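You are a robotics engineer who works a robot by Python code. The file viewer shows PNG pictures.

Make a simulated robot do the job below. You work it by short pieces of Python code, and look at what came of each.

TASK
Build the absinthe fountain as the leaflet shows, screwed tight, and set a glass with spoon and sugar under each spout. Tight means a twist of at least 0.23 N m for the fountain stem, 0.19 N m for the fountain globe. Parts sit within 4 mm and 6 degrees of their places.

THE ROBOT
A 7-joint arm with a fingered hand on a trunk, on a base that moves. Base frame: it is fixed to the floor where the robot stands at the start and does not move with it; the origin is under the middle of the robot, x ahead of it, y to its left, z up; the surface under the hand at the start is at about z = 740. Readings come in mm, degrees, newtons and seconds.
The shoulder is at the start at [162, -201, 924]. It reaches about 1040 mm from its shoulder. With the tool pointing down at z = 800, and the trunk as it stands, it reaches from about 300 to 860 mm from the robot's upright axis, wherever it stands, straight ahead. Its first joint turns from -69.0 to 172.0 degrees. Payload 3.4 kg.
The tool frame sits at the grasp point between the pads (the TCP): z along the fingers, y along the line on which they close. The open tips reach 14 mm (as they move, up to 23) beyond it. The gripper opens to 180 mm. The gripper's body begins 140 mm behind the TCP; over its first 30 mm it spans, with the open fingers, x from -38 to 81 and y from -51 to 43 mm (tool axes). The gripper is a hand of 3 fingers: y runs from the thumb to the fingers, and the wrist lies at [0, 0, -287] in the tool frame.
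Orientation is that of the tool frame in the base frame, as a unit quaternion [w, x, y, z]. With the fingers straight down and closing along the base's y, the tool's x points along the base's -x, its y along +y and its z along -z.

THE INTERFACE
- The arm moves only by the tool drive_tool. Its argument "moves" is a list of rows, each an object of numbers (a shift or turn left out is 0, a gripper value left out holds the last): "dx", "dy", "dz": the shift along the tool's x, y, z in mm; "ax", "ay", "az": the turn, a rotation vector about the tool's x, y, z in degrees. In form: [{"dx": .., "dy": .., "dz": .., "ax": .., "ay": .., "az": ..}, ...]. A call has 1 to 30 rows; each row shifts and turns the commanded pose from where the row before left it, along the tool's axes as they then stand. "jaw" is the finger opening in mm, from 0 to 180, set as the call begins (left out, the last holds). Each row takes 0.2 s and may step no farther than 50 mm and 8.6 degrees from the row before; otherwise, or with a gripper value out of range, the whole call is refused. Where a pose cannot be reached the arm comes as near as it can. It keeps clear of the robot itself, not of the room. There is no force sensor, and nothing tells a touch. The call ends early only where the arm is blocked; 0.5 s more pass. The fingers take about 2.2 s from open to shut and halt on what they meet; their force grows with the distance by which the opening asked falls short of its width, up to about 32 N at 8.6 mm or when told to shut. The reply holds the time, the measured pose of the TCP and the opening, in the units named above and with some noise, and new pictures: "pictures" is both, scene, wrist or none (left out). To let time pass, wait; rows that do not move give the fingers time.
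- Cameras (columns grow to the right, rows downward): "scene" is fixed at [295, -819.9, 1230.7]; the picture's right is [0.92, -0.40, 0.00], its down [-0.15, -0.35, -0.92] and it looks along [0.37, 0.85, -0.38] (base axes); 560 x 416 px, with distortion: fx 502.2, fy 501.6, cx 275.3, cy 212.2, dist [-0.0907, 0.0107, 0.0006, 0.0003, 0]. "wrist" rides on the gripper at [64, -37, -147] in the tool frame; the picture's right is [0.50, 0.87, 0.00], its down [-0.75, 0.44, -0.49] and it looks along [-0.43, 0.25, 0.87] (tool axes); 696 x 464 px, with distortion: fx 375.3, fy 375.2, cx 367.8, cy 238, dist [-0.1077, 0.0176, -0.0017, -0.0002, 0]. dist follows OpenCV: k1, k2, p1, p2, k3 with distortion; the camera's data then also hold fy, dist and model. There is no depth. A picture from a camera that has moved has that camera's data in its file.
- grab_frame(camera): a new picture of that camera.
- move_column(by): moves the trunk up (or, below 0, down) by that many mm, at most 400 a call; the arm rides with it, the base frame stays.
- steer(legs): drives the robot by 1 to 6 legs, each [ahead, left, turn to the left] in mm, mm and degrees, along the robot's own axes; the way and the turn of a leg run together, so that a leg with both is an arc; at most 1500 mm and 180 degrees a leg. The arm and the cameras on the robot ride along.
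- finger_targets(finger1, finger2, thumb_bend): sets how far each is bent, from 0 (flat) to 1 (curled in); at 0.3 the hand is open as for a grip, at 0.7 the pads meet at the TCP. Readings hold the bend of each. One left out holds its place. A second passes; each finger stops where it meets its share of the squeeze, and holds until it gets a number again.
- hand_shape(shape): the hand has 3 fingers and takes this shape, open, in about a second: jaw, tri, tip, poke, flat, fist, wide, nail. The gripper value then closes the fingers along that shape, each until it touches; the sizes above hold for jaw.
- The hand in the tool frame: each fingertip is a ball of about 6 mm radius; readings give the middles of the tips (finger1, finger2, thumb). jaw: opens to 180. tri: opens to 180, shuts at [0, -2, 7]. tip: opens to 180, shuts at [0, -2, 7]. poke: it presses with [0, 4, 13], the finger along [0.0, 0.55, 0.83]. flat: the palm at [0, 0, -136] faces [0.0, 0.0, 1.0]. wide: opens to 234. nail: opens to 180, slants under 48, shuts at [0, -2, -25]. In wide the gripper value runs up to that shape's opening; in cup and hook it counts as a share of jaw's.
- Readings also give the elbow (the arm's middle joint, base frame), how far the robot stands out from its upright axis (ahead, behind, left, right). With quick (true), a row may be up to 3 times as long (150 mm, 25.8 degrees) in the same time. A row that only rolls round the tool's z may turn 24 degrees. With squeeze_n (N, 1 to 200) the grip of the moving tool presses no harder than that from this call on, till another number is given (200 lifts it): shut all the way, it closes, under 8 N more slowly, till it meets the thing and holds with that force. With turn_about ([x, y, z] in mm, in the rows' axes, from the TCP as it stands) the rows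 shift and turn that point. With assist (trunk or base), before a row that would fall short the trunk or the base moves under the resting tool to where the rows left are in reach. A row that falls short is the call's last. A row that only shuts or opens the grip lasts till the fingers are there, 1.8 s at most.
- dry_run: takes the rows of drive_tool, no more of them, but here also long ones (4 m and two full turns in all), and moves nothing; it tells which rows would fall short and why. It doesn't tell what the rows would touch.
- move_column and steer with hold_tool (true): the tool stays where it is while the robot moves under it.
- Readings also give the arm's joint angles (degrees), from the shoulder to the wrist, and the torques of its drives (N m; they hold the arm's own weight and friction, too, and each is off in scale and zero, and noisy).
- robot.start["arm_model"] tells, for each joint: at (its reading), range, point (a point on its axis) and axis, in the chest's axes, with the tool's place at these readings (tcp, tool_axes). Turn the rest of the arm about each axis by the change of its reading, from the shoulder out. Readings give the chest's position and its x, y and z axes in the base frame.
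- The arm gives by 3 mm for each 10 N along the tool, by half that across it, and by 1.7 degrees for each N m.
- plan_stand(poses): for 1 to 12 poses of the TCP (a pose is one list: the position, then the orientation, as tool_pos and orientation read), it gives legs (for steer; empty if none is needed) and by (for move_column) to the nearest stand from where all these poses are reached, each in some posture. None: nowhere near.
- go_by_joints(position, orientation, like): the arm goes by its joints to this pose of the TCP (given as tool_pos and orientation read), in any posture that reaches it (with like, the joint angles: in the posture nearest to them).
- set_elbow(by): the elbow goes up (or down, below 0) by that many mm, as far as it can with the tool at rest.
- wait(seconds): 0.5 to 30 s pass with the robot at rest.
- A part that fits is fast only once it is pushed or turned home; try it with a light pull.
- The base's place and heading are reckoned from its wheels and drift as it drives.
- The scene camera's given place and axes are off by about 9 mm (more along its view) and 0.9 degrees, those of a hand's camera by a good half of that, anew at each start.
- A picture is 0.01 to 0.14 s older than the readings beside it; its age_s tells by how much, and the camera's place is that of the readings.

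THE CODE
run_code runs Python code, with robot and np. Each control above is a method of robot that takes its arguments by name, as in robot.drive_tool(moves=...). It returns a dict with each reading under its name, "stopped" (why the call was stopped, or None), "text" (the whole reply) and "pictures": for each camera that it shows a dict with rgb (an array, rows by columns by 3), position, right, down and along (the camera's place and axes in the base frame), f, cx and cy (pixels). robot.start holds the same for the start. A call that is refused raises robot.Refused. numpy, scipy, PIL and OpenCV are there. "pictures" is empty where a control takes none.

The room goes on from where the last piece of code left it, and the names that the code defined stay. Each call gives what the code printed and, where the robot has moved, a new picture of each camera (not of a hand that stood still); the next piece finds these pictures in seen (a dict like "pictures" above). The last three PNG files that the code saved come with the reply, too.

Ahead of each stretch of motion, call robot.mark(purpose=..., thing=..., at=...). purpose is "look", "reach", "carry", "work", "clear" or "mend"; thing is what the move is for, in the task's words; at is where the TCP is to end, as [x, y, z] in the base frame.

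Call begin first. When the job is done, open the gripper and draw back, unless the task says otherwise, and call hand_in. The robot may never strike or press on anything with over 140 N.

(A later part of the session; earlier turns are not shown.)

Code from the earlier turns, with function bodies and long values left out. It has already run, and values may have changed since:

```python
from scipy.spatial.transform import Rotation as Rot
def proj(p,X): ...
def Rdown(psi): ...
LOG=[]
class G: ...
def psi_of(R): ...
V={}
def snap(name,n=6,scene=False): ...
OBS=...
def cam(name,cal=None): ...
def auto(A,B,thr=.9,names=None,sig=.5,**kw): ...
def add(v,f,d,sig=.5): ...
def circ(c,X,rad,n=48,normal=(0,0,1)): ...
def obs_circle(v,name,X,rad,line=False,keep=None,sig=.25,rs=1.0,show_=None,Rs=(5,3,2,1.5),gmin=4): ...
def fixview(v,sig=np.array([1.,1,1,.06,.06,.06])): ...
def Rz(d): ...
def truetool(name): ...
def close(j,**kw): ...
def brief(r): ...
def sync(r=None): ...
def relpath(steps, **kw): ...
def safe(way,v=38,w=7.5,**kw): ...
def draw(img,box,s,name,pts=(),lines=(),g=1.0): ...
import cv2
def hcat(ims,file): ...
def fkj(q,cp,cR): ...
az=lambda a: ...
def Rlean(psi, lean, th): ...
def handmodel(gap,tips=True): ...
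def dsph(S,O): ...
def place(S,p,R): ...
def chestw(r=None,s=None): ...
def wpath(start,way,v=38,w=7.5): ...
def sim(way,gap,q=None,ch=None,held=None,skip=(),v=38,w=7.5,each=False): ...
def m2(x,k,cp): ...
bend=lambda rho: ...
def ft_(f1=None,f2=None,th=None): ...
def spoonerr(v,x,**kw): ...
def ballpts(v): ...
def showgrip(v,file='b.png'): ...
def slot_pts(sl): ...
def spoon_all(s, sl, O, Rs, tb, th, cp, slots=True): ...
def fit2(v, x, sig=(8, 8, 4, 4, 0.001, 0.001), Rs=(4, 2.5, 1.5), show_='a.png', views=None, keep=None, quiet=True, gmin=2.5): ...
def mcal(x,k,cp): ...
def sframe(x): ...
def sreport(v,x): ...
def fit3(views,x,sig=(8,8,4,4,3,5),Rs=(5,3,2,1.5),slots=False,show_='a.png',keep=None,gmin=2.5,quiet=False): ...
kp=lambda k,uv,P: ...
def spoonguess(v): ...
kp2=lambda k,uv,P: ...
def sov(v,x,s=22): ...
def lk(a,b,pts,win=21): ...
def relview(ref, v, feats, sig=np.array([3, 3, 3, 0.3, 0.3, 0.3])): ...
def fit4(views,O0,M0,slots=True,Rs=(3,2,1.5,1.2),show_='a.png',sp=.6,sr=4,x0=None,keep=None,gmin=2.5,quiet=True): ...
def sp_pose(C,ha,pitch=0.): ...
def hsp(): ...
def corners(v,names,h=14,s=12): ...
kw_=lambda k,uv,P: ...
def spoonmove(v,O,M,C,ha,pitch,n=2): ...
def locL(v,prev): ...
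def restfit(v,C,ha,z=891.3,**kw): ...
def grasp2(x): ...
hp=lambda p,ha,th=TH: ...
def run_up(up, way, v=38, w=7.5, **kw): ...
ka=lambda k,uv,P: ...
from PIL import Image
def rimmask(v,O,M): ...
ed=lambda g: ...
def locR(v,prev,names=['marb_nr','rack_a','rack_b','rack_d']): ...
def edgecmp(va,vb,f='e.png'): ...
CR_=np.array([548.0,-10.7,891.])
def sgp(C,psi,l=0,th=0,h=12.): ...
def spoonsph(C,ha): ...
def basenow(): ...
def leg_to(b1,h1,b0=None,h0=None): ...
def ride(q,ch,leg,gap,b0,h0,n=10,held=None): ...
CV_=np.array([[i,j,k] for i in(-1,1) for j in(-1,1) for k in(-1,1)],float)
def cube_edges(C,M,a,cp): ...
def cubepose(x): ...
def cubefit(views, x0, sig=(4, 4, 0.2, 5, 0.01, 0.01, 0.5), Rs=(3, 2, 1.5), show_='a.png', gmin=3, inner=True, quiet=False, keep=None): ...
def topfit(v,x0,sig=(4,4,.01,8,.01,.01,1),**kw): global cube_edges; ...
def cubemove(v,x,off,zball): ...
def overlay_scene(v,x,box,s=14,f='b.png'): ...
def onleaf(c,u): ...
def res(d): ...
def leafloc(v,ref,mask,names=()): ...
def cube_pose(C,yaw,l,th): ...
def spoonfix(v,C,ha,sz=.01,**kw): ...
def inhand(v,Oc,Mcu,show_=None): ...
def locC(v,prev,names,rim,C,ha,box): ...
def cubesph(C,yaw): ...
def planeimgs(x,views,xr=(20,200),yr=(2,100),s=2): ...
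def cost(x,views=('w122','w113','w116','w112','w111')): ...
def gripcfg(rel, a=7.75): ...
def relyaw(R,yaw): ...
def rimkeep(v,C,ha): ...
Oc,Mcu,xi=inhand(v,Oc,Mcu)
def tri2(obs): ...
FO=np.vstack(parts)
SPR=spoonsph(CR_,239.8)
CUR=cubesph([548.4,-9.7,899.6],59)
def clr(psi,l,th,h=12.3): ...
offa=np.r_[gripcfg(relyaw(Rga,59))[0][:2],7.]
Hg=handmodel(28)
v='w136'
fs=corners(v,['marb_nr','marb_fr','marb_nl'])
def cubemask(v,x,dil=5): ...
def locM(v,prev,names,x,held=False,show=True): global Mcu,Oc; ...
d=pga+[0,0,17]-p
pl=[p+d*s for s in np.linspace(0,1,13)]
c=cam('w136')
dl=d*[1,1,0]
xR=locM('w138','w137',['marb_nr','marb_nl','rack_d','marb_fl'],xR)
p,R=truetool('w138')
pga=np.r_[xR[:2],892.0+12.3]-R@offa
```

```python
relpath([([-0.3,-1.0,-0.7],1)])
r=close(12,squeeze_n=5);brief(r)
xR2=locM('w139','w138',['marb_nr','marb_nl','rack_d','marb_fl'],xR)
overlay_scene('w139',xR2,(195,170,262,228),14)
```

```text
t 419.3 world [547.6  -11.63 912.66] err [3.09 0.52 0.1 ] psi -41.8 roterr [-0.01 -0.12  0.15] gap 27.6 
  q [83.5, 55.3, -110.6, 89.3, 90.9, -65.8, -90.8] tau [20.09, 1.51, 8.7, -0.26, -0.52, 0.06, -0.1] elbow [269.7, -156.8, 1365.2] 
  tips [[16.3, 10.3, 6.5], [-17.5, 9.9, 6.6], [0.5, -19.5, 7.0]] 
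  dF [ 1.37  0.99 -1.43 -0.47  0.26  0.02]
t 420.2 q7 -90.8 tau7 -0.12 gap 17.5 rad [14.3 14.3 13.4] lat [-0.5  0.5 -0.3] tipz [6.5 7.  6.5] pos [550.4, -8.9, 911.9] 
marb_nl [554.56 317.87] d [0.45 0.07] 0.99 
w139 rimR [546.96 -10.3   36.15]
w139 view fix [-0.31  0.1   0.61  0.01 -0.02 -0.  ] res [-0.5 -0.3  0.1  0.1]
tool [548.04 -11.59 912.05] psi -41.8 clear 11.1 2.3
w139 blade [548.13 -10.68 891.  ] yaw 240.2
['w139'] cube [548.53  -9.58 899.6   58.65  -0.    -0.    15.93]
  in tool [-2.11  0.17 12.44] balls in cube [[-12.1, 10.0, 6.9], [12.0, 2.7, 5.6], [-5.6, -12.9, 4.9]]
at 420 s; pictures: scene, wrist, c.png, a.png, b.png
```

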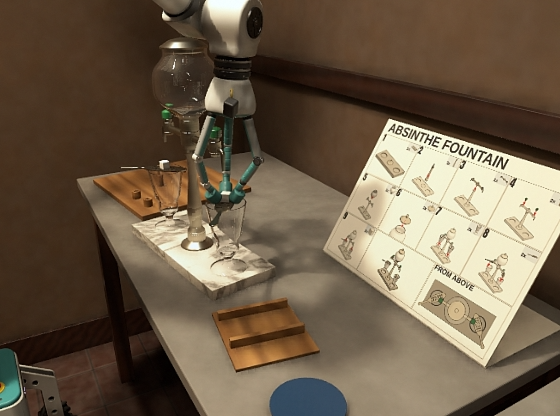

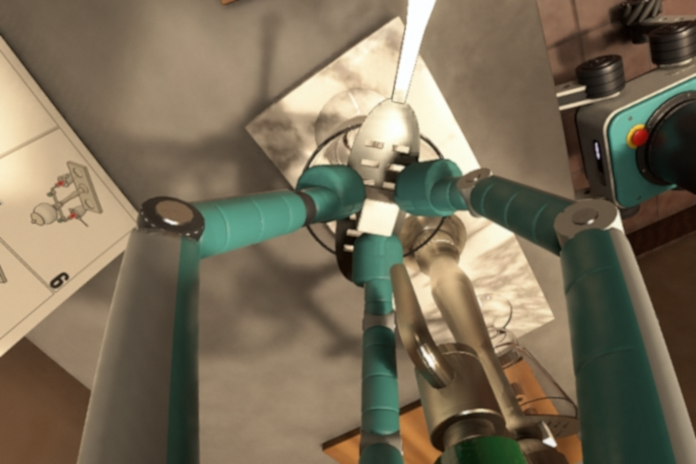

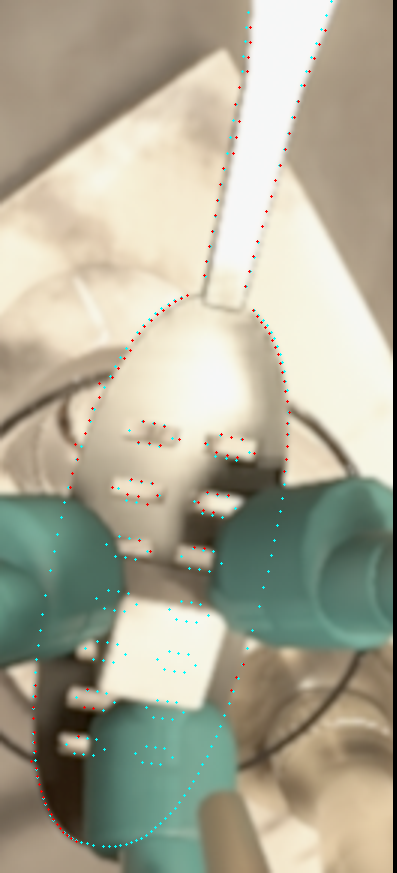

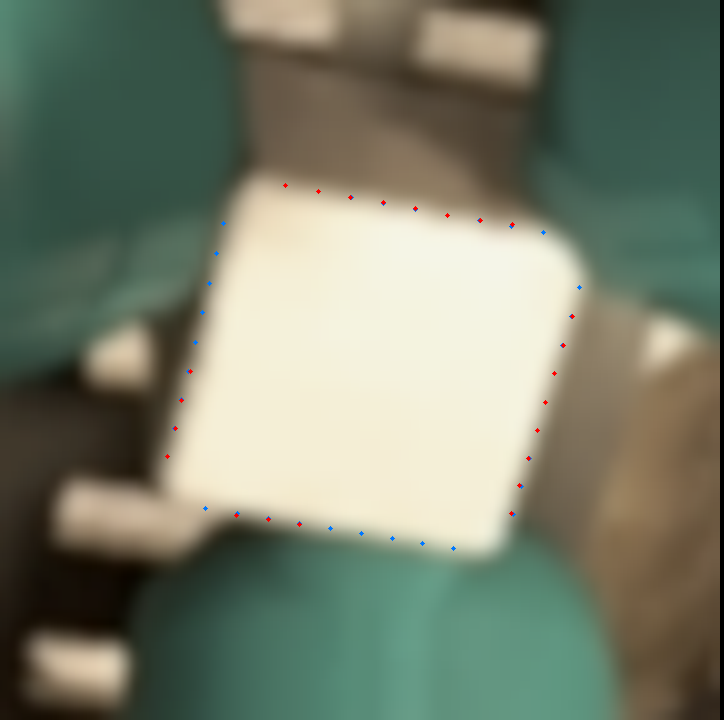

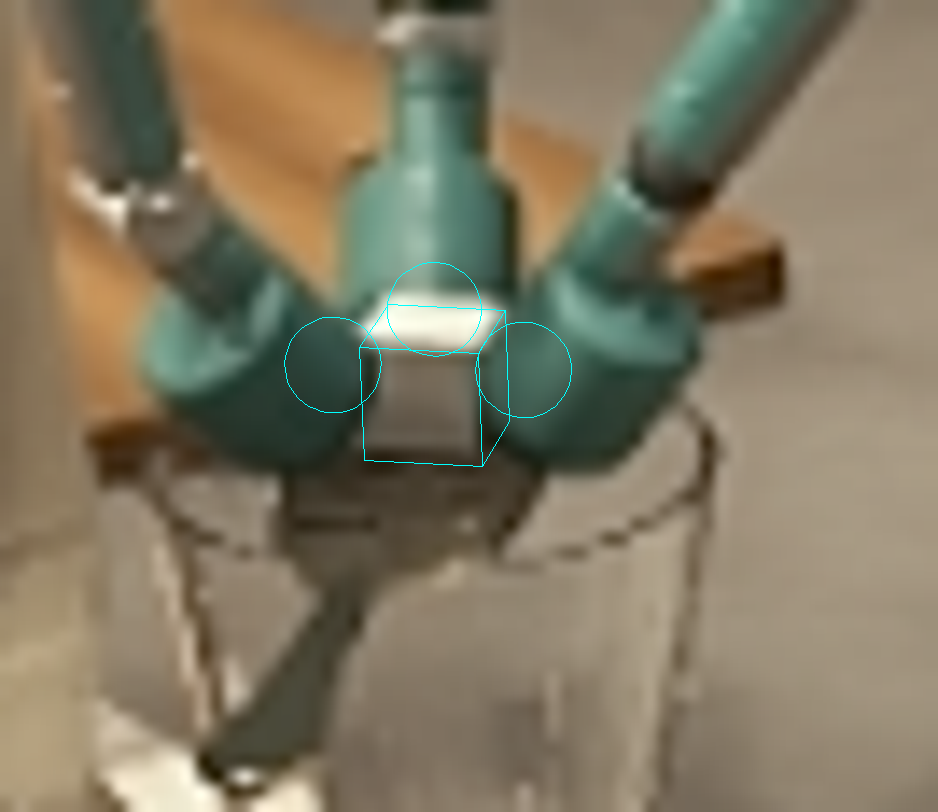

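```python
xi=topfit('w139',[548.4,-9.7,900.3,58.7,0,0,15.8],show_=None)
p,R=truetool('w139');Cc,Mc=cubepose(xi);Oc,Mcu=R.T@(Cc-p),R.T@Mc;psi_c=psi_of(R);yaw_c=xi[3]
TR=np.array([547.8,-10.4,899.7])
pe,Re=cube_pose(TR+[0,0,6],14.6,228,4.5);print(pe,psi_of(Re),Rot.from_matrix(Re@Mcu).as_euler('ZYX',degrees=True))
rv=Rot.from_matrix(Re@R.T).as_rotvec();ss=np.cumsum([.08,.14,.155,.155,.155,.145,.11,.06]);poses=[(p+[0,0,5.5],R)]
for s in ss:
    Rk=Rot.from_rotvec(rv*s).as_matrix()@R;Ck=(Cc+[0,0,5.5])*(1-s)+(TR+[0,0,6])*s;poses.append((Ck-Rk@Oc,Rk))
Hh=handmodel(15);cl=[(round(float(dsph(place(Hh,a,b),FO)),1),round(float(dsph(place(Hh,a,b),SPR)),1)) for a,b in poses];print(cl)
steps=[];pp,RR=p,R
for a,b in poses: steps.append((a-pp,1,b@RR.T));pp,RR=a,b
sim(poses[1:],15)
if min(c_[0] for c_ in cl)>10:
    relpath(steps)
    xi=locM('w140','w139',['marb_nr','marb_nl','rack_d','marb_fl'],None,held=True)
    overlay_scene('w140',xi,(195,170,262,228),14)
```

```text
['w139'] cube [548.49  -9.92 900.3   58.64  -0.    -0.    15.86]
  in tool [-1.83 -0.   11.73] balls in cube [[-11.8, 10.1, 6.2], [12.3, 2.9, 4.9], [-5.3, -12.8, 4.2]]
[545.36 -11.01 917.3 ] 2.2225744211431073 [14.52 -4.2  -2.45]
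[(11.6, 7.5), (12.5, 7.5), (13.9, 7.5), (15.2, 7.5), (16.6, 7.7), (18.0, 8.0), (17.8, 7.6), (16.6, 7.5), (16.1, 7.5)]
Traceback (most recent call last):
  File "code273", line 12, in <module>
    sim(poses[1:],15)
    ~~~^^^^^^^^^^^^^^
  File "code129", line 9, in sim
    q=np.array(G.r['joint angles']) if q is None else q;ch=ch or chestw();P,R,_,_=fkj(q,*ch)
                                                                                  ~~~^^^^^^^
  File "code125", line 7, in fkj
    ps.append(cp+cR@(R@PTS[i]+t));ax.append(cR@R@AXS[i]);Ri=rv(AXS[i],np.radians(q[i]-AT[i]));t=t+R@(PTS[i]-Ri@PTS[i]);R=R@Ri
                                                            ~~^^^^^^^^^^^^^^^^^^^^^^^^^^^^^^^
TypeError: 'numpy.ndarray' object is not callable
at 420 s; pictures: none, as the robot has not moved
```

```python
def rv(a,t): a=np.array(a,float);return Rot.from_rotvec(a/np.linalg.norm(a)*t).as_matrix()
print(fkj(np.array(G.r['joint angles']),*chestw())[0],truetool('w139')[0])
sim(poses[1:],15)
if min(c_[0] for c_ in cl)>10:
    relpath(steps)
    xi=locM('w140','w139',['marb_nr','marb_nl','rack_d','marb_fl'],None,held=True)
    overlay_scene('w140',xi,(195,170,262,228),14)
```

```text
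[545.84 -12.15 915.14] [548.04 -11.59 912.05]
7 rows; arm-F,hand-F,held-F,leaf,glass,zmin,qmargin [ 46.  13. 999. 244.  15. 900.  36.] ikerr 0.0 end q [  83.   61. -111.   98.   82.  -59.  -41.] sw 17 end [ 46.  16. 999. 244.  15. 900.  36.]
t 422.4 world [543.79 -11.98 916.93] err [ 1.95 -0.41 -0.89] psi 1.7 roterr [-0.1  -0.06 -0.35] gap 17.4 
  q [84.1, 61.2, -112.1, 98.7, 82.2, -59.0, -40.9] tau [18.25, 1.69, 8.88, 0.93, -0.72, 0.02, -0.03] elbow [239.8, -185.2, 1371.0] 
  tips [[12.6, 6.7, 6.5], [-12.6, 6.7, 7.0], [0.1, -12.9, 6.5]] 
  dF [ 3.29 -0.39  0.41  0.14  1.16  0.17]
w140 rimR [547.9  -12.26  36.09]
w140 view fix [ 1.95  0.37  0.04 -0.    0.01  0.  ] res [0.1 0. ]
tool [543.15 -10.09 917.17] psi 1.7 clear 18.1 7.4
w140 blade [548.07 -10.38 891.  ] yaw 240.1
['w140'] cube [545.42  -9.01 905.57  15.48  -2.34  -4.19  15.87]
  in tool [-1.66  0.42 11.75] balls in cube [[-11.7, 9.7, 6.2], [12.3, 2.3, 4.9], [-5.6, -12.6, 4.2]]
at 422 s; pictures: scene, wrist, c.png, a.png, b.png
```

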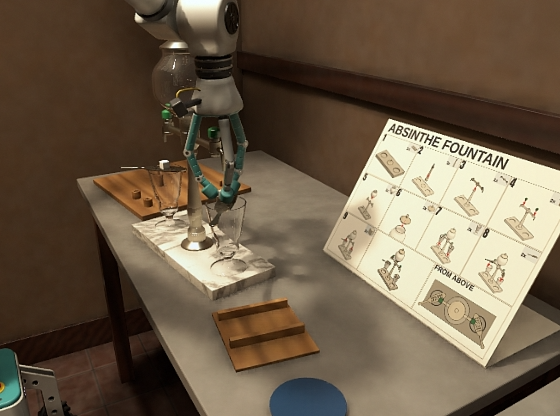

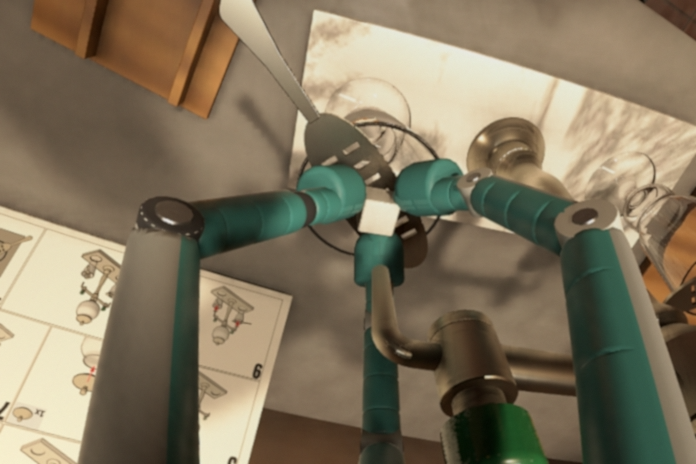

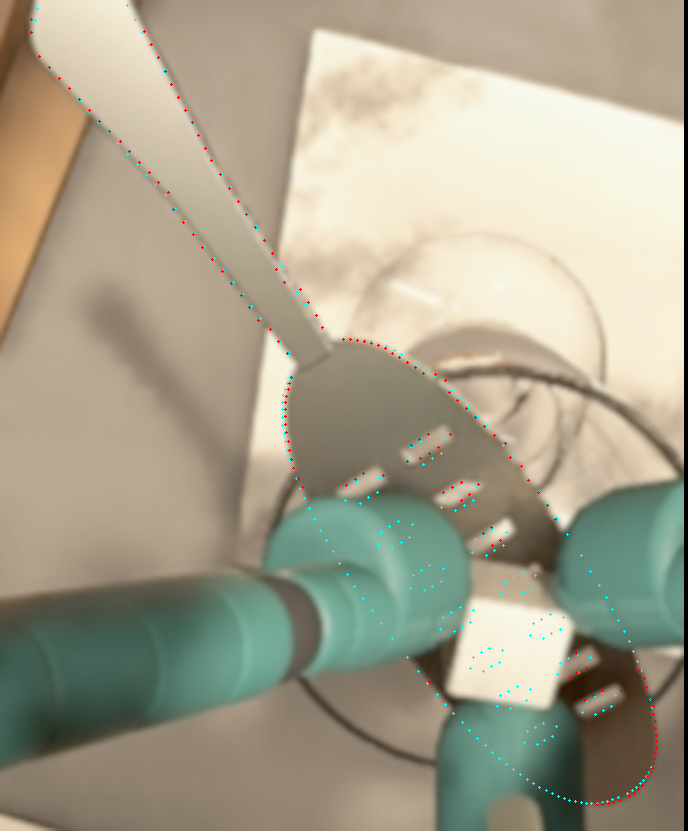

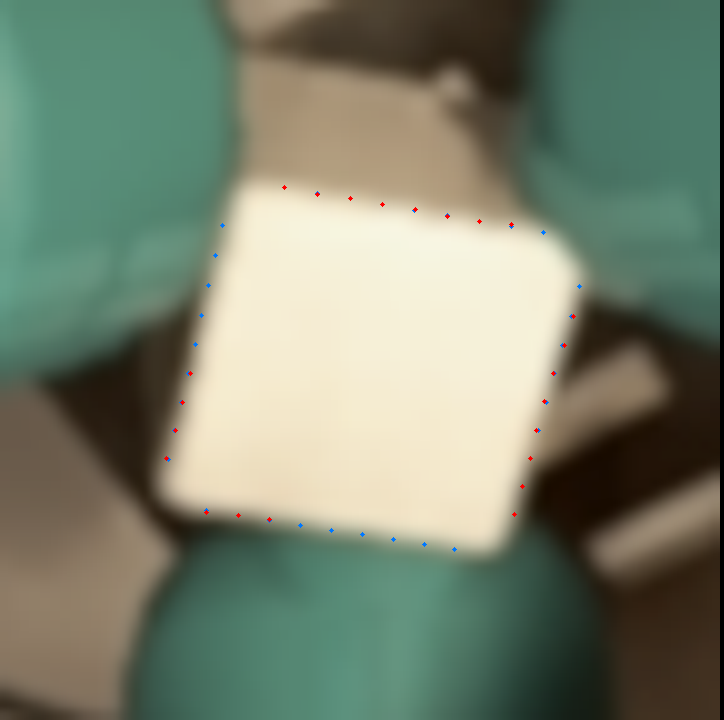

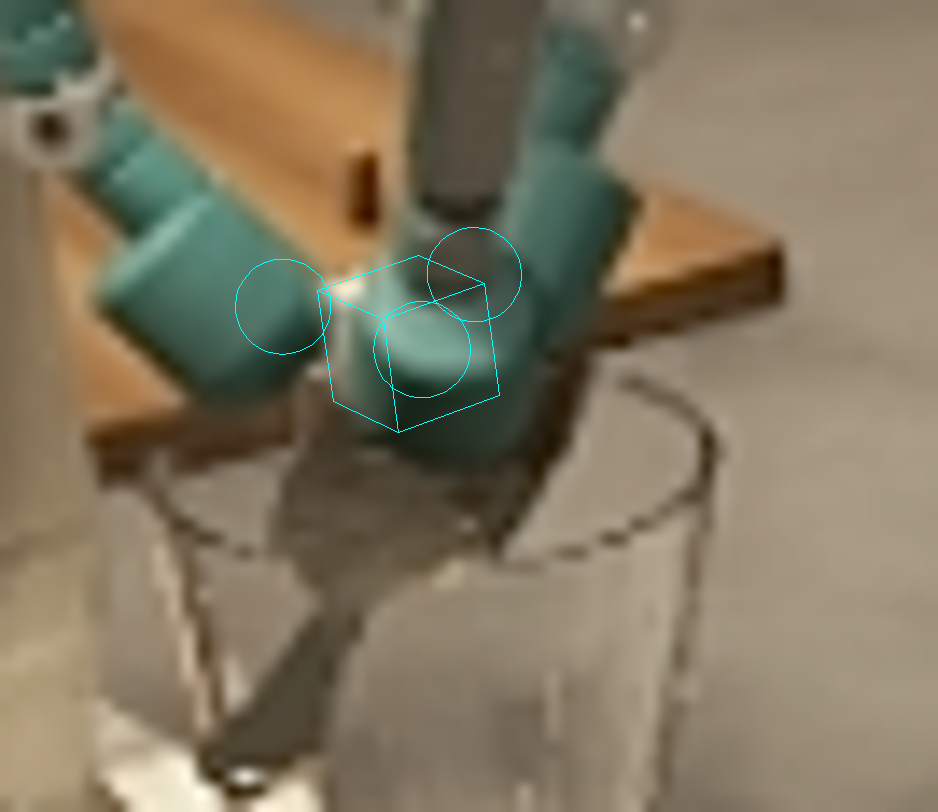

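```python
relpath([([2.0,-1.2,-2.0],1,Rz(-0.9)),([0,0,-2.6],1)])
OBS.append(('w140','marb_nr',(313.5,9.7),1.5)) if False else None
xi=locM('w141','w140',['marb_nr','marb_nl','rack_d','marb_fl'],None,held=True)
overlay_scene('w141',xi,(195,170,262,228),14)
```

```text
t 423.2 world [545.53 -12.16 913.14] err [ 1.7   0.61 -0.08] psi 2.6 roterr [-0.22  0.1  -0.29] gap 17.4 
  q [83.6, 60.7, -112.0, 97.7, 82.4, -58.6, -40.4] tau [18.04, 0.82, 8.62, 0.84, -0.8, 0.06, -0.03] elbow [240.0, -179.4, 1365.4] 
  tips [[12.6, 6.7, 6.5], [-12.6, 6.7, 7.0], [0.1, -12.9, 6.5]] 
  dF [-1.74 -0.96  1.64  0.31 -0.34 -0.  ]
w141 rimR [546.42 -11.51  36.07]
w141 view fix [ 0.62  1.21  0.09 -0.01  0.01  0.  ] res [0.1 0.1]
tool [546.2  -11.12 913.77] psi 2.6 clear 14.6 3.8
w141 blade [548.01 -10.38 891.  ] yaw 240.2
['w141'] cube [548.45 -10.02 902.16  14.32  -2.18  -4.08  15.86]
  in tool [-1.65  0.45 11.75] balls in cube [[-11.7, 9.7, 6.2], [12.3, 2.3, 4.9], [-5.6, -12.7, 4.2]]
at 423 s; pictures: scene, wrist, c.png, a.png, b.png
```

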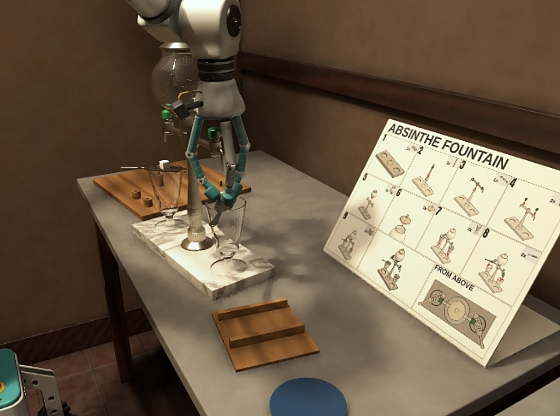

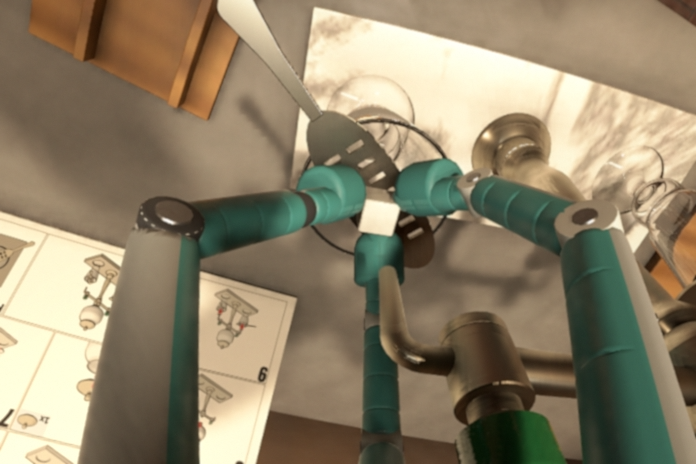

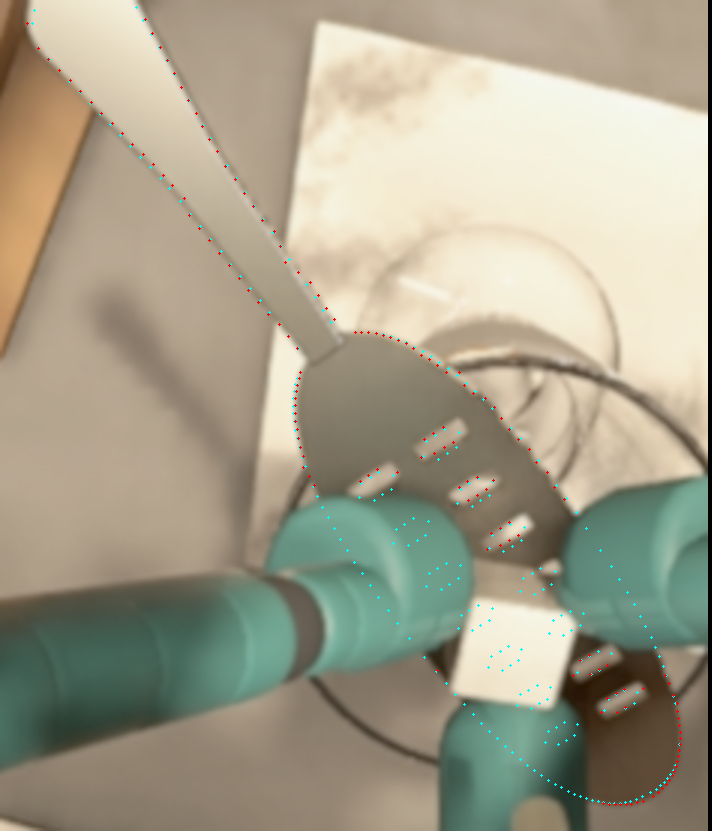

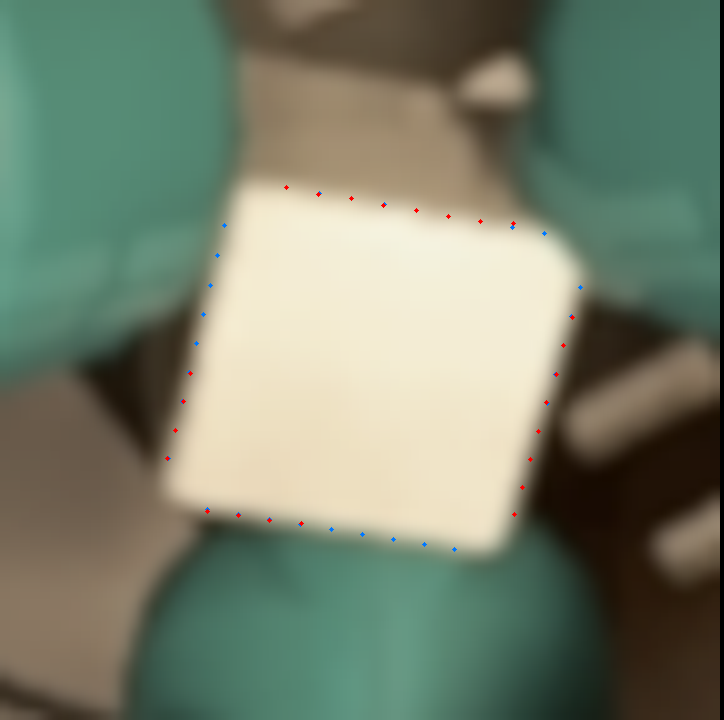

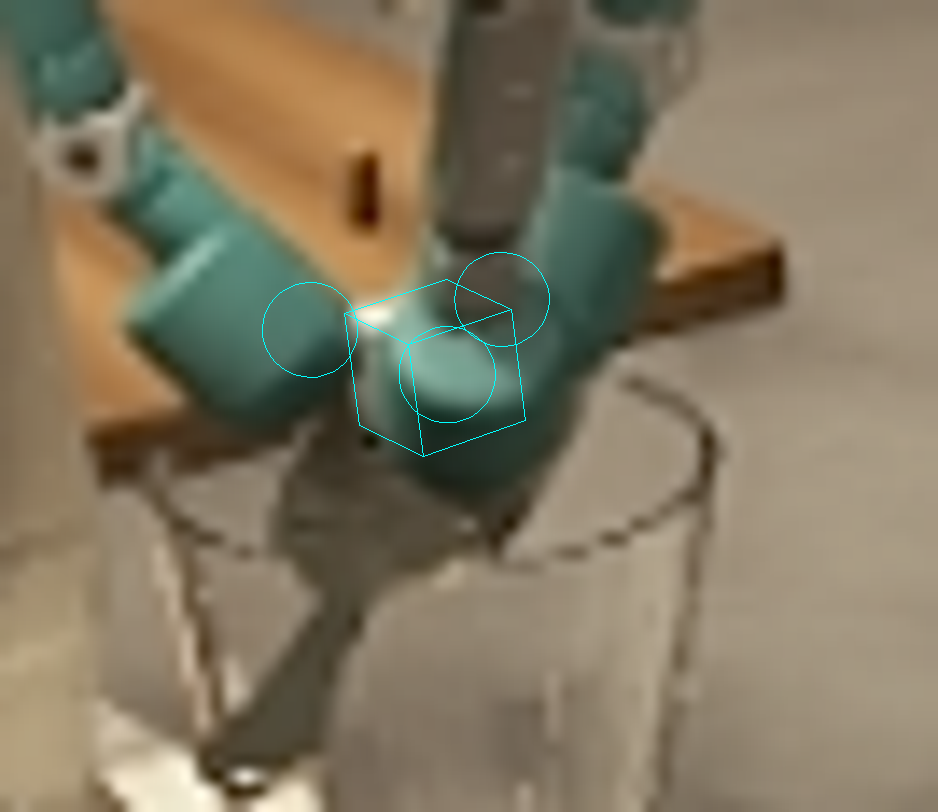

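```python
relpath([([0,0,-1.0],1)])
robot.mark(purpose='clear',thing='sugar cube',at=[560,-150,960])
r=close(28);brief(r)
xR3=locM('w142','w141',['marb_nr','marb_nl','rack_d','marb_fl'],[548.3,-10.1,899.6,14.3,0,0,15.8])
overlay_scene('w142',xR3,(195,170,262,228),14)
```

```text
t 423.5 world [545.55 -12.08 912.84] err [1.72 0.7  0.63] psi 2.6 roterr [-0.21  0.08 -0.3 ] gap 17.4 
  q [83.5, 60.6, -112.0, 97.7, 82.4, -58.6, -40.3] tau [18.16, 1.85, 8.12, 1.16, -0.75, 0.13, -0.04] elbow [243.7, -180.0, 1369.7] 
  tips [[12.6, 6.7, 6.5], [-12.6, 6.7, 7.0], [0.1, -12.9, 6.5]] 
  dF [ 3.1   0.98 -0.74 -0.33  0.9   0.03]
t 424.7 q7 -40.3 tau7 -0.04 gap 28.7 rad [20.1 19.5 20.2] lat [ 0.4 -0.4 -0.8] tipz [7.3 6.7 6.8] pos [548.5, -8.3, 912.8] 
w142 rimR [547.83 -11.39  36.  ]
w142 view fix [ 1.16  0.07 -0.   -0.    0.01  0.  ] res [0.1 0. ]
tool [546.18 -10.98 912.01] psi 2.7 clear 15.0 2.1
w142 blade [548.   -10.37 891.  ] yaw 240.1
['w142'] cube [548.16  -9.67 899.6   14.33  -0.    -0.    16.02]
  in tool [-1.31  0.59 12.56] balls in cube [[-15.2, 14.6, 5.0], [17.1, 4.3, 7.2], [-6.9, -20.0, 4.4]]
at 425 s; pictures: scene, wrist, c.png, a.png, b.png
```

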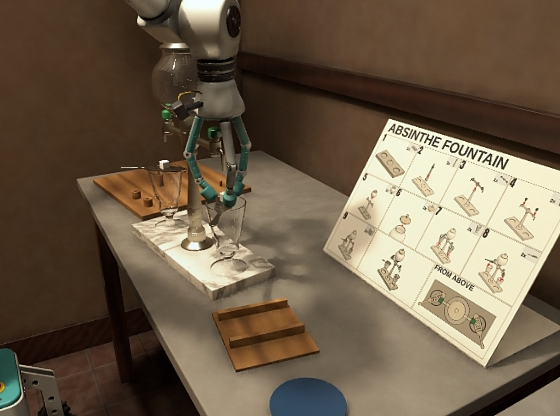

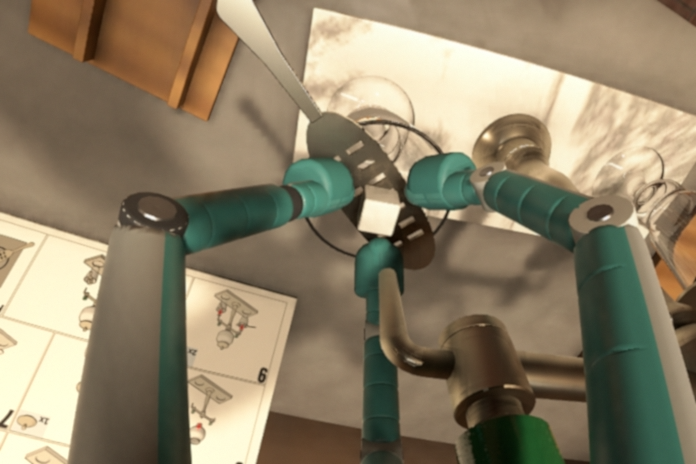

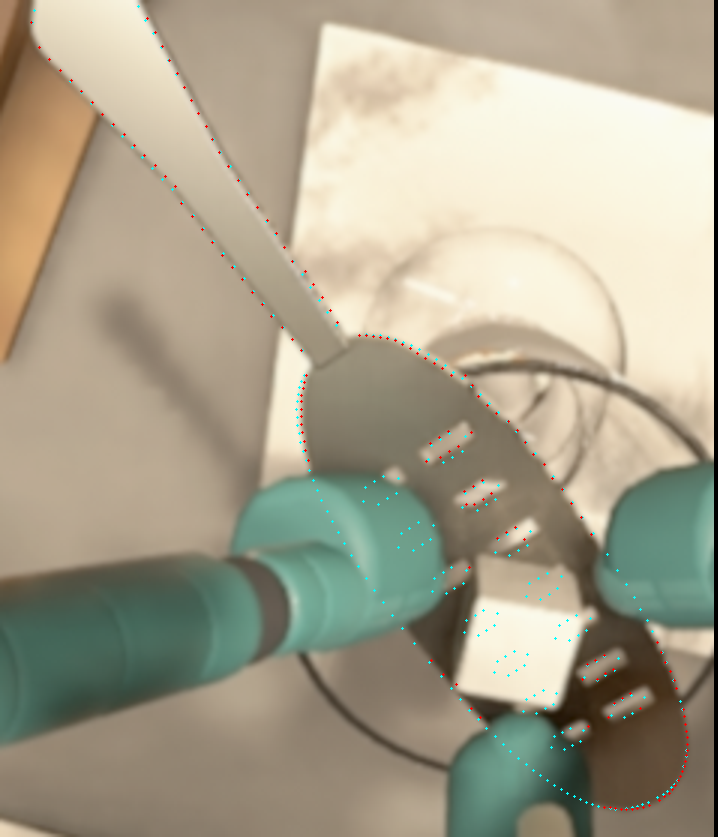

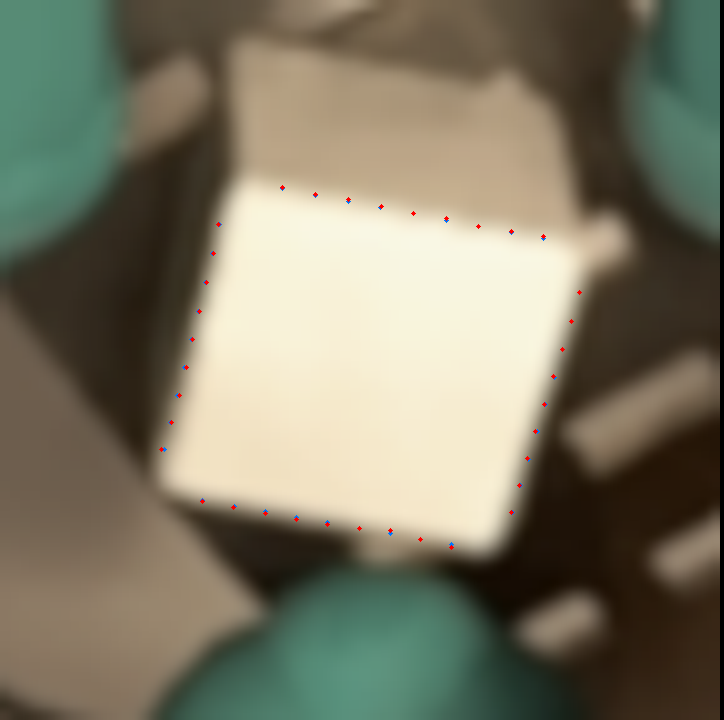

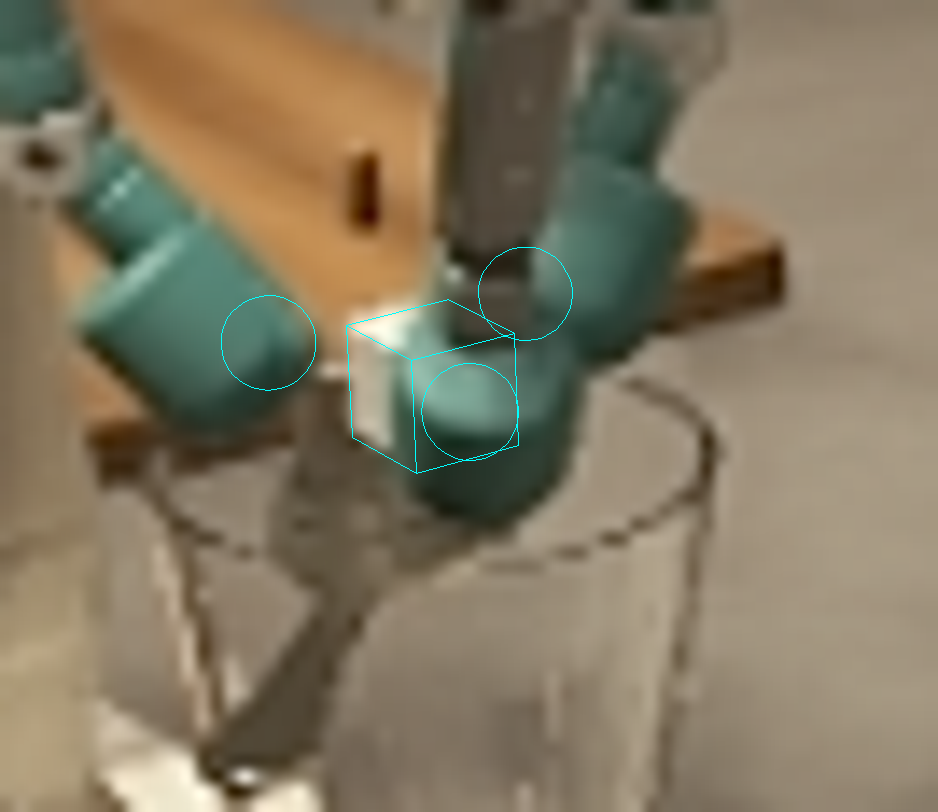

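```python
CUR=cubesph(xR3[:3],xR3[3]);p0,R0=truetool('w142');res_=[]
for a in (255,262,268,275,284):
  for h in (16,17.5,19):
    o=az(a);wy=[(p0+u,R0) for u in ([0,0,7],o*1+[0,0,h-4],o*7+[0,0,h],o*60+[0,0,h+2])];ps=wpath((p0,R0),wy,3,3)
    t_=[round(min(float(dsph(place(Hg,x,y),S)) for x,y in ps[k:]),1) for S,k in ((CUR,0),(CUR,4),(FO,0))];print(a,h,t_);res_.append((min(t_[1]+3,t_[2]),a,h,t_))
_,a,h,t_=max(res_);print('best',a,h,t_);o=az(a)
if t_[1]>7 and t_[2]>10:
    sync();relpath([([0,0,7],1),(o*1+[0,0,h-11],1),(o*6+[0,0,4],1),(o*18+[0,0,1],1),(o*30+[0,0,1],1)])
    xR4=locM('w143','w142',['marb_nr','marb_nl','rack_d','marb_fl'],xR3)
```

```text
255 16 [4.5, 9.2, 13.1]
255 17.5 [4.5, 10.4, 12.3]
255 19 [4.5, 10.6, 11.5]
262 16 [4.5, 9.7, 15.3]
262 17.5 [4.5, 10.3, 14.5]
262 19 [4.5, 10.5, 13.8]
268 16 [4.5, 9.6, 15.3]
268 17.5 [4.5, 10.2, 15.3]
268 19 [4.5, 10.4, 15.1]
275 16 [4.5, 9.4, 14.9]
275 17.5 [4.5, 10.1, 14.0]
275 19 [4.5, 10.4, 13.2]
284 16 [4.5, 9.1, 12.2]
284 17.5 [4.5, 10.0, 11.2]
284 19 [4.5, 10.3, 10.3]
best 262 19 [4.5, 10.5, 13.8]
t 426.3 world [536.24 -66.61 934.76] err [-2.52  0.57  1.39] psi 2.5 roterr [-0.08 -0.04 -0.17] gap 28.7 
  q [84.6, 66.9, -110.1, 98.2, 84.4, -60.9, -47.1] tau [17.0, 1.41, 8.65, 0.29, -0.71, -0.06, -0.05] elbow [212.1, -205.4, 1375.6] 
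  tips [[17.2, 10.4, 7.3], [-18.2, 10.9, 6.8], [-0.8, -20.2, 6.8]] 
  dF [-2.97  0.78  2.91 -0.17 -0.67 -0.06]
w143 rimR [547.38 -10.57  36.21]
w143 view fix [ 0.22  0.1  -0.04 -0.    0.    0.  ] res [0. 0.]
tool [536.19 -66.38 934.86] psi 2.5 clear 29.2 26.5
w143 blade [547.99 -10.44 891.  ] yaw 240.1
['w143'] cube [548.26  -9.73 899.6   14.12  -0.    -0.    16.23]
  in tool [-7.7  54.69 39.33] balls in cube [[-38.5, -36.7, 27.8], [-4.6, -46.5, 30.1], [-30.1, -71.2, 27.2]]
at 426 s; pictures: scene, wrist, c.png, a.png
```

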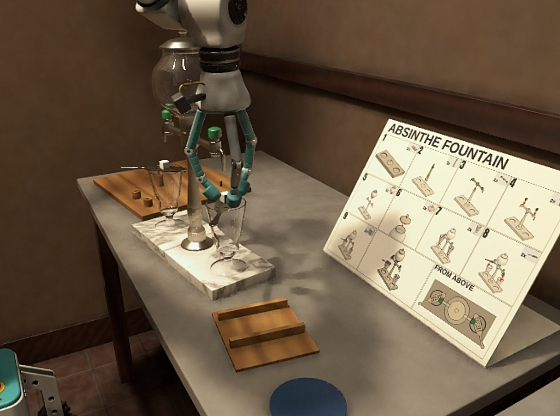

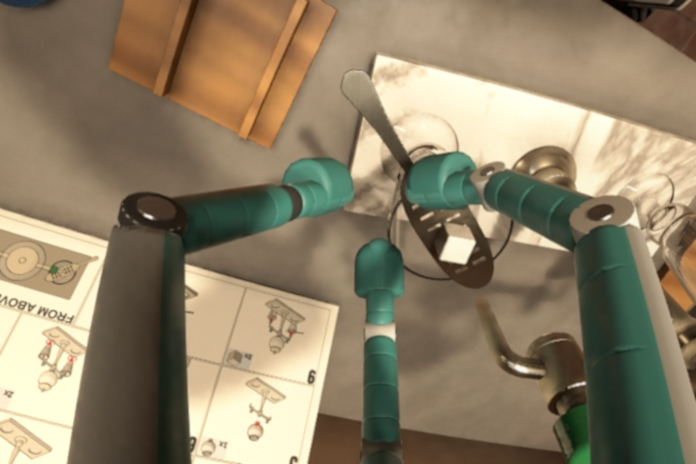

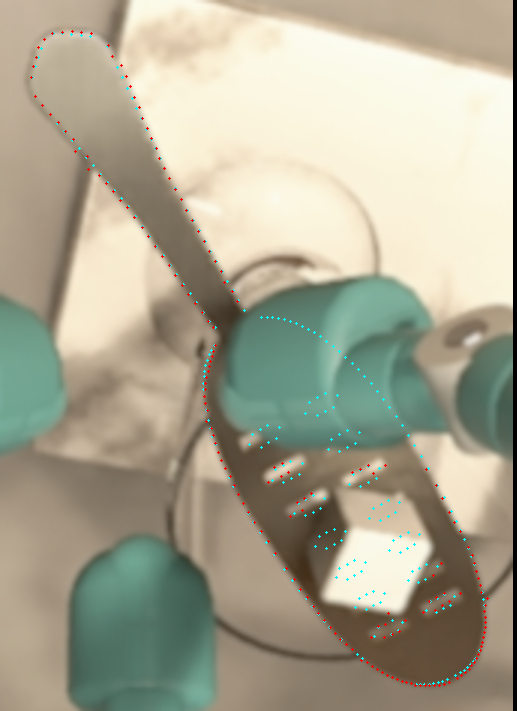

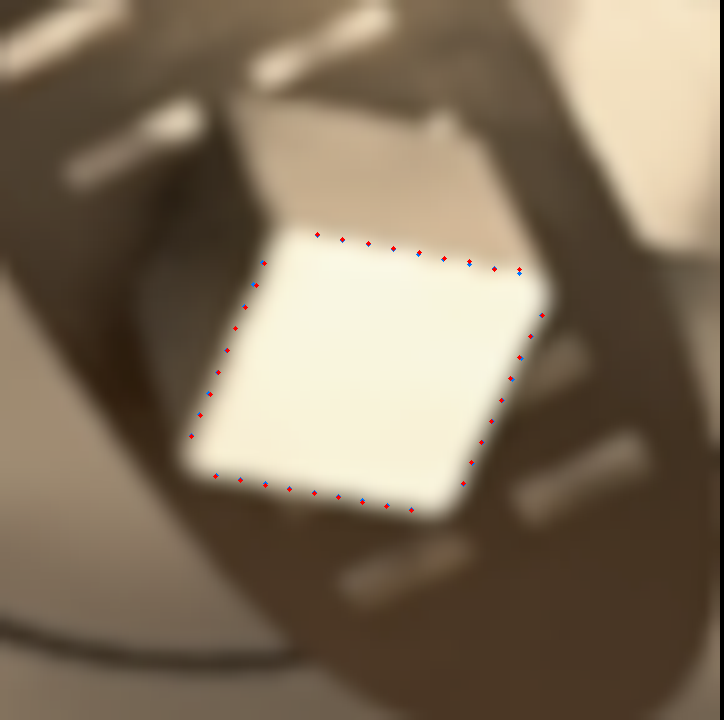

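```python
robot.mark(purpose='clear',thing='absinthe fountain',at=[320,-240,990])
p0,R0=truetool('w143')
wayE=[([525,-135,948],Rlean(3,228,3.5)),([450,-215,975],Rlean(3,228,1.5)),([320,-240,990],Rdown(3))]
sim(wayE,100)
ps=wpath((p0,R0),wayE,38,7.5);print([(round(float(dsph(place(handmodel(min(100,29+16*(i+2.5))),a,b),FO))),round(float(dsph(place(handmodel(min(100,29+16*(i+2.5))),a,b),np.vstack([SPR,CUR]))))) for i,(a,b) in enumerate([(p0,R0)]+ps)])
```

```text
9 rows; arm-F,hand-F,held-F,leaf,glass,zmin,qmargin [128.  53. 999. 239.  48. 920.  24.] ikerr 0.0 end q [  89.  104. -110.  120.   79.  -72.  -62.] sw 11 end [317. 239. 999. 456. 231. 974.  24.]
[(33, 32), (50, 35), (79, 41), (107, 63), (135, 92), (159, 105), (180, 120), (205, 141), (228, 161), (239, 172)]
at 426 s; pictures: none, as the robot has not moved
```

```python
r=safe(wayE,38,7.5,jaw=100)
snap('w144',12,True)
c=cam('s_w144')
hcat([draw(c['rgb'],(105,10,295,310),3,None,g=.7),draw(V['s_w128'][0]['rgb'],(105,10,295,310),3,None,g=.7)],'b.png')
Image.fromarray(draw(c['rgb'],(112,95,262,235),8,None,g=.7)).save('c.png')
```

```text
t 428.6 world [ 320.51 -238.41  990.39] err [0.52 1.59 0.39] psi 3.2 roterr [0.23 0.06 0.18] gap 98.9 
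  q [84.8, 104.8, -104.7, 120.9, 80.1, -72.5, -61.7] tau [3.85, 1.38, 8.84, 1.06, -0.62, -0.16, -0.12] elbow [-27.8, -277.9, 1394.3] 
  tips [[47.5, 27.6, 7.4], [-48.1, 28.7, 6.5], [0.2, -57.2, 6.3]]
at 429 s; pictures: scene, wrist, b.png, c.png
```

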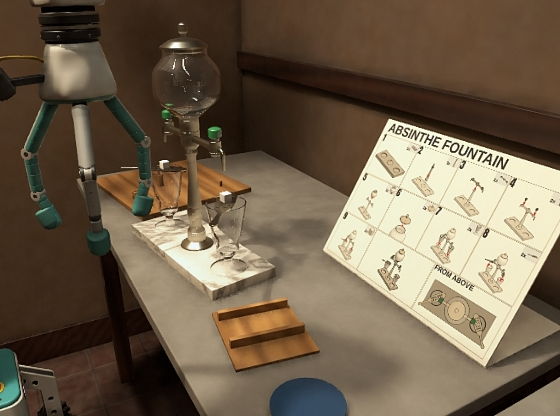

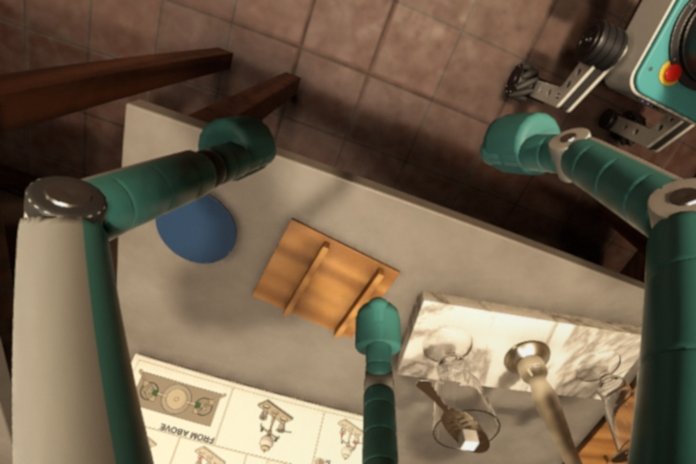

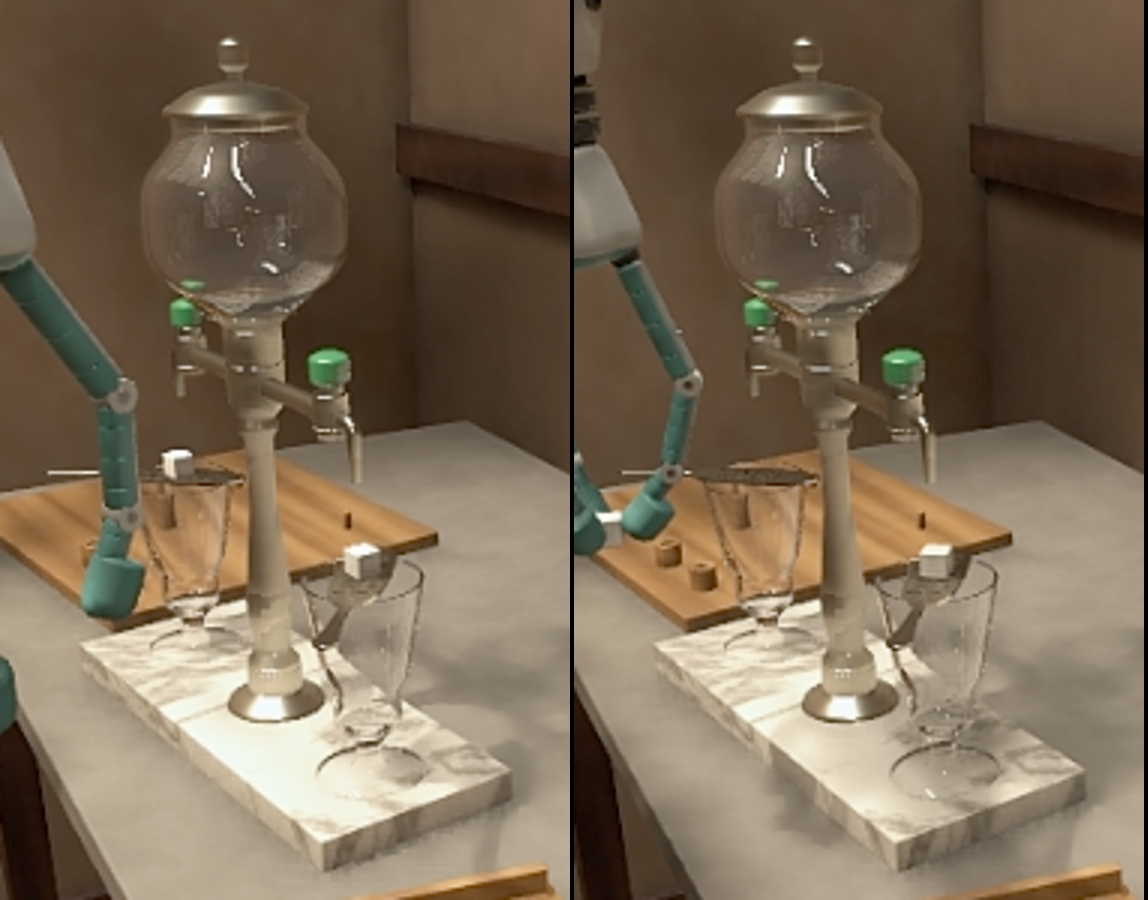

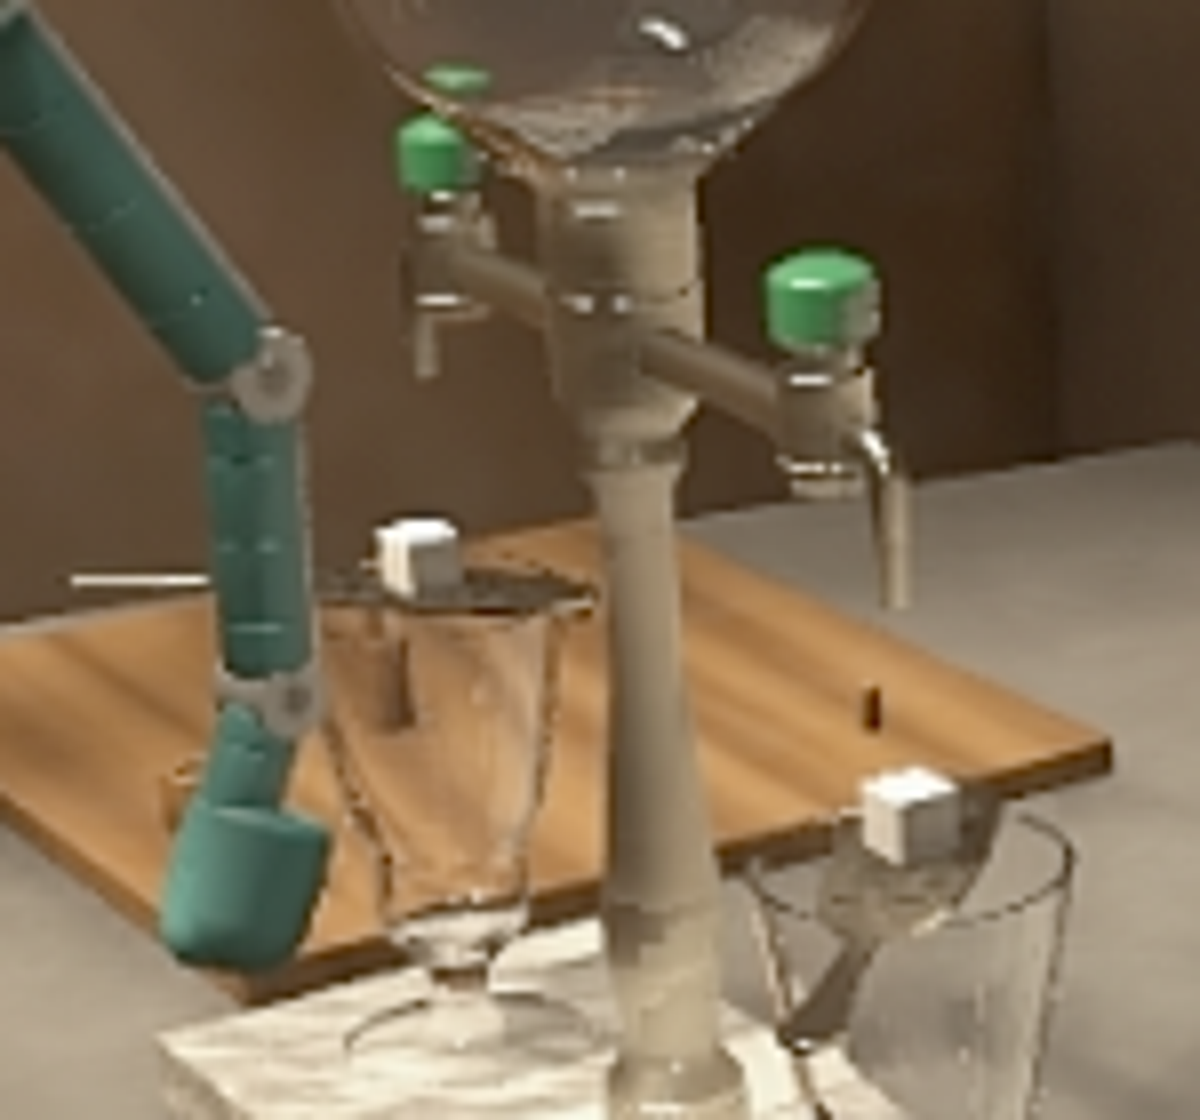

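```python
a,b=[cv2.cvtColor(V[k][0]['rgb'],cv2.COLOR_RGB2GRAY).astype(np.float32) for k in('s_w113','s_w144')]
a2=cv2.cvtColor(V['s_w109'][0]['rgb'],cv2.COLOR_RGB2GRAY).astype(np.float32)
for nm,(x0,y0,x1,y1),ref in (('lid',(158,20,212,56),a),('globe',(148,55,225,115),a),('right tap+spout',(203,122,230,172),a),('left tap',(159,104,175,143),a),('marble corner',(195,280,235,305),a),('leaflet',(420,270,500,370),a2),('coaster',(265,375,350,414),a2)):
    w=np.eye(2,3,dtype=np.float32);f=lambda g:(g-cv2.GaussianBlur(g,(0,0),3))[y0:y1,x0:x1]
    cc,w=cv2.findTransformECC(f(ref),f(b),w,cv2.MOTION_TRANSLATION,(3,100,1e-5),None,1);print(nm,'shift px',w[:,2].round(2),'corr %.2f'%cc)
print(G.r['finger_gap'],G.r['stopped'],[ (r['clock'],r['stopped']) for r in LOG if r.get('stopped')])
```

```text
lid shift px [-0.05  0.01] corr 0.99
globe shift px [0.03 0.06] corr 0.96
right tap+spout shift px [-0.17 -0.06] corr 0.81
left tap shift px [-0.01  0.01] corr 0.98
marble corner shift px [-0.16 -0.06] corr 0.89
leaflet shift px [-0. -0.] corr 0.96
coaster shift px [ 0.04 -0.  ] corr 0.98
98.9 None []
at 429 s; pictures: none, as the robot has not moved
```

```python
T=[(r['clock'],r['joint torques'][6],r['tool_pos'][2],r['finger_gap']) for r in LOG if 'joint torques' in r]
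print([t for t in T if abs(t[1])>0.22])
print('idle mean/sd',np.mean([t[1] for t in T if t[0]>340]).round(3),np.std([t[1] for t in T if t[0]>340]).round(3))
```

```text
[(130.6, 0.25, 977.6, 29.0), (131.4, 0.27, 976.9, 29.0), (132.4, 0.36, 977.3, 28.8), (262.8, 0.25, 1102.9, 115.5), (263.8, 0.34, 1102.9, 115.5), (266.2, 0.38, 1103.1, 115.2)]
idle mean/sd -0.069 0.04
at 429 s; pictures: none, as the robot has not moved
```

Request:
hand_in()

```text
Handed in.
```

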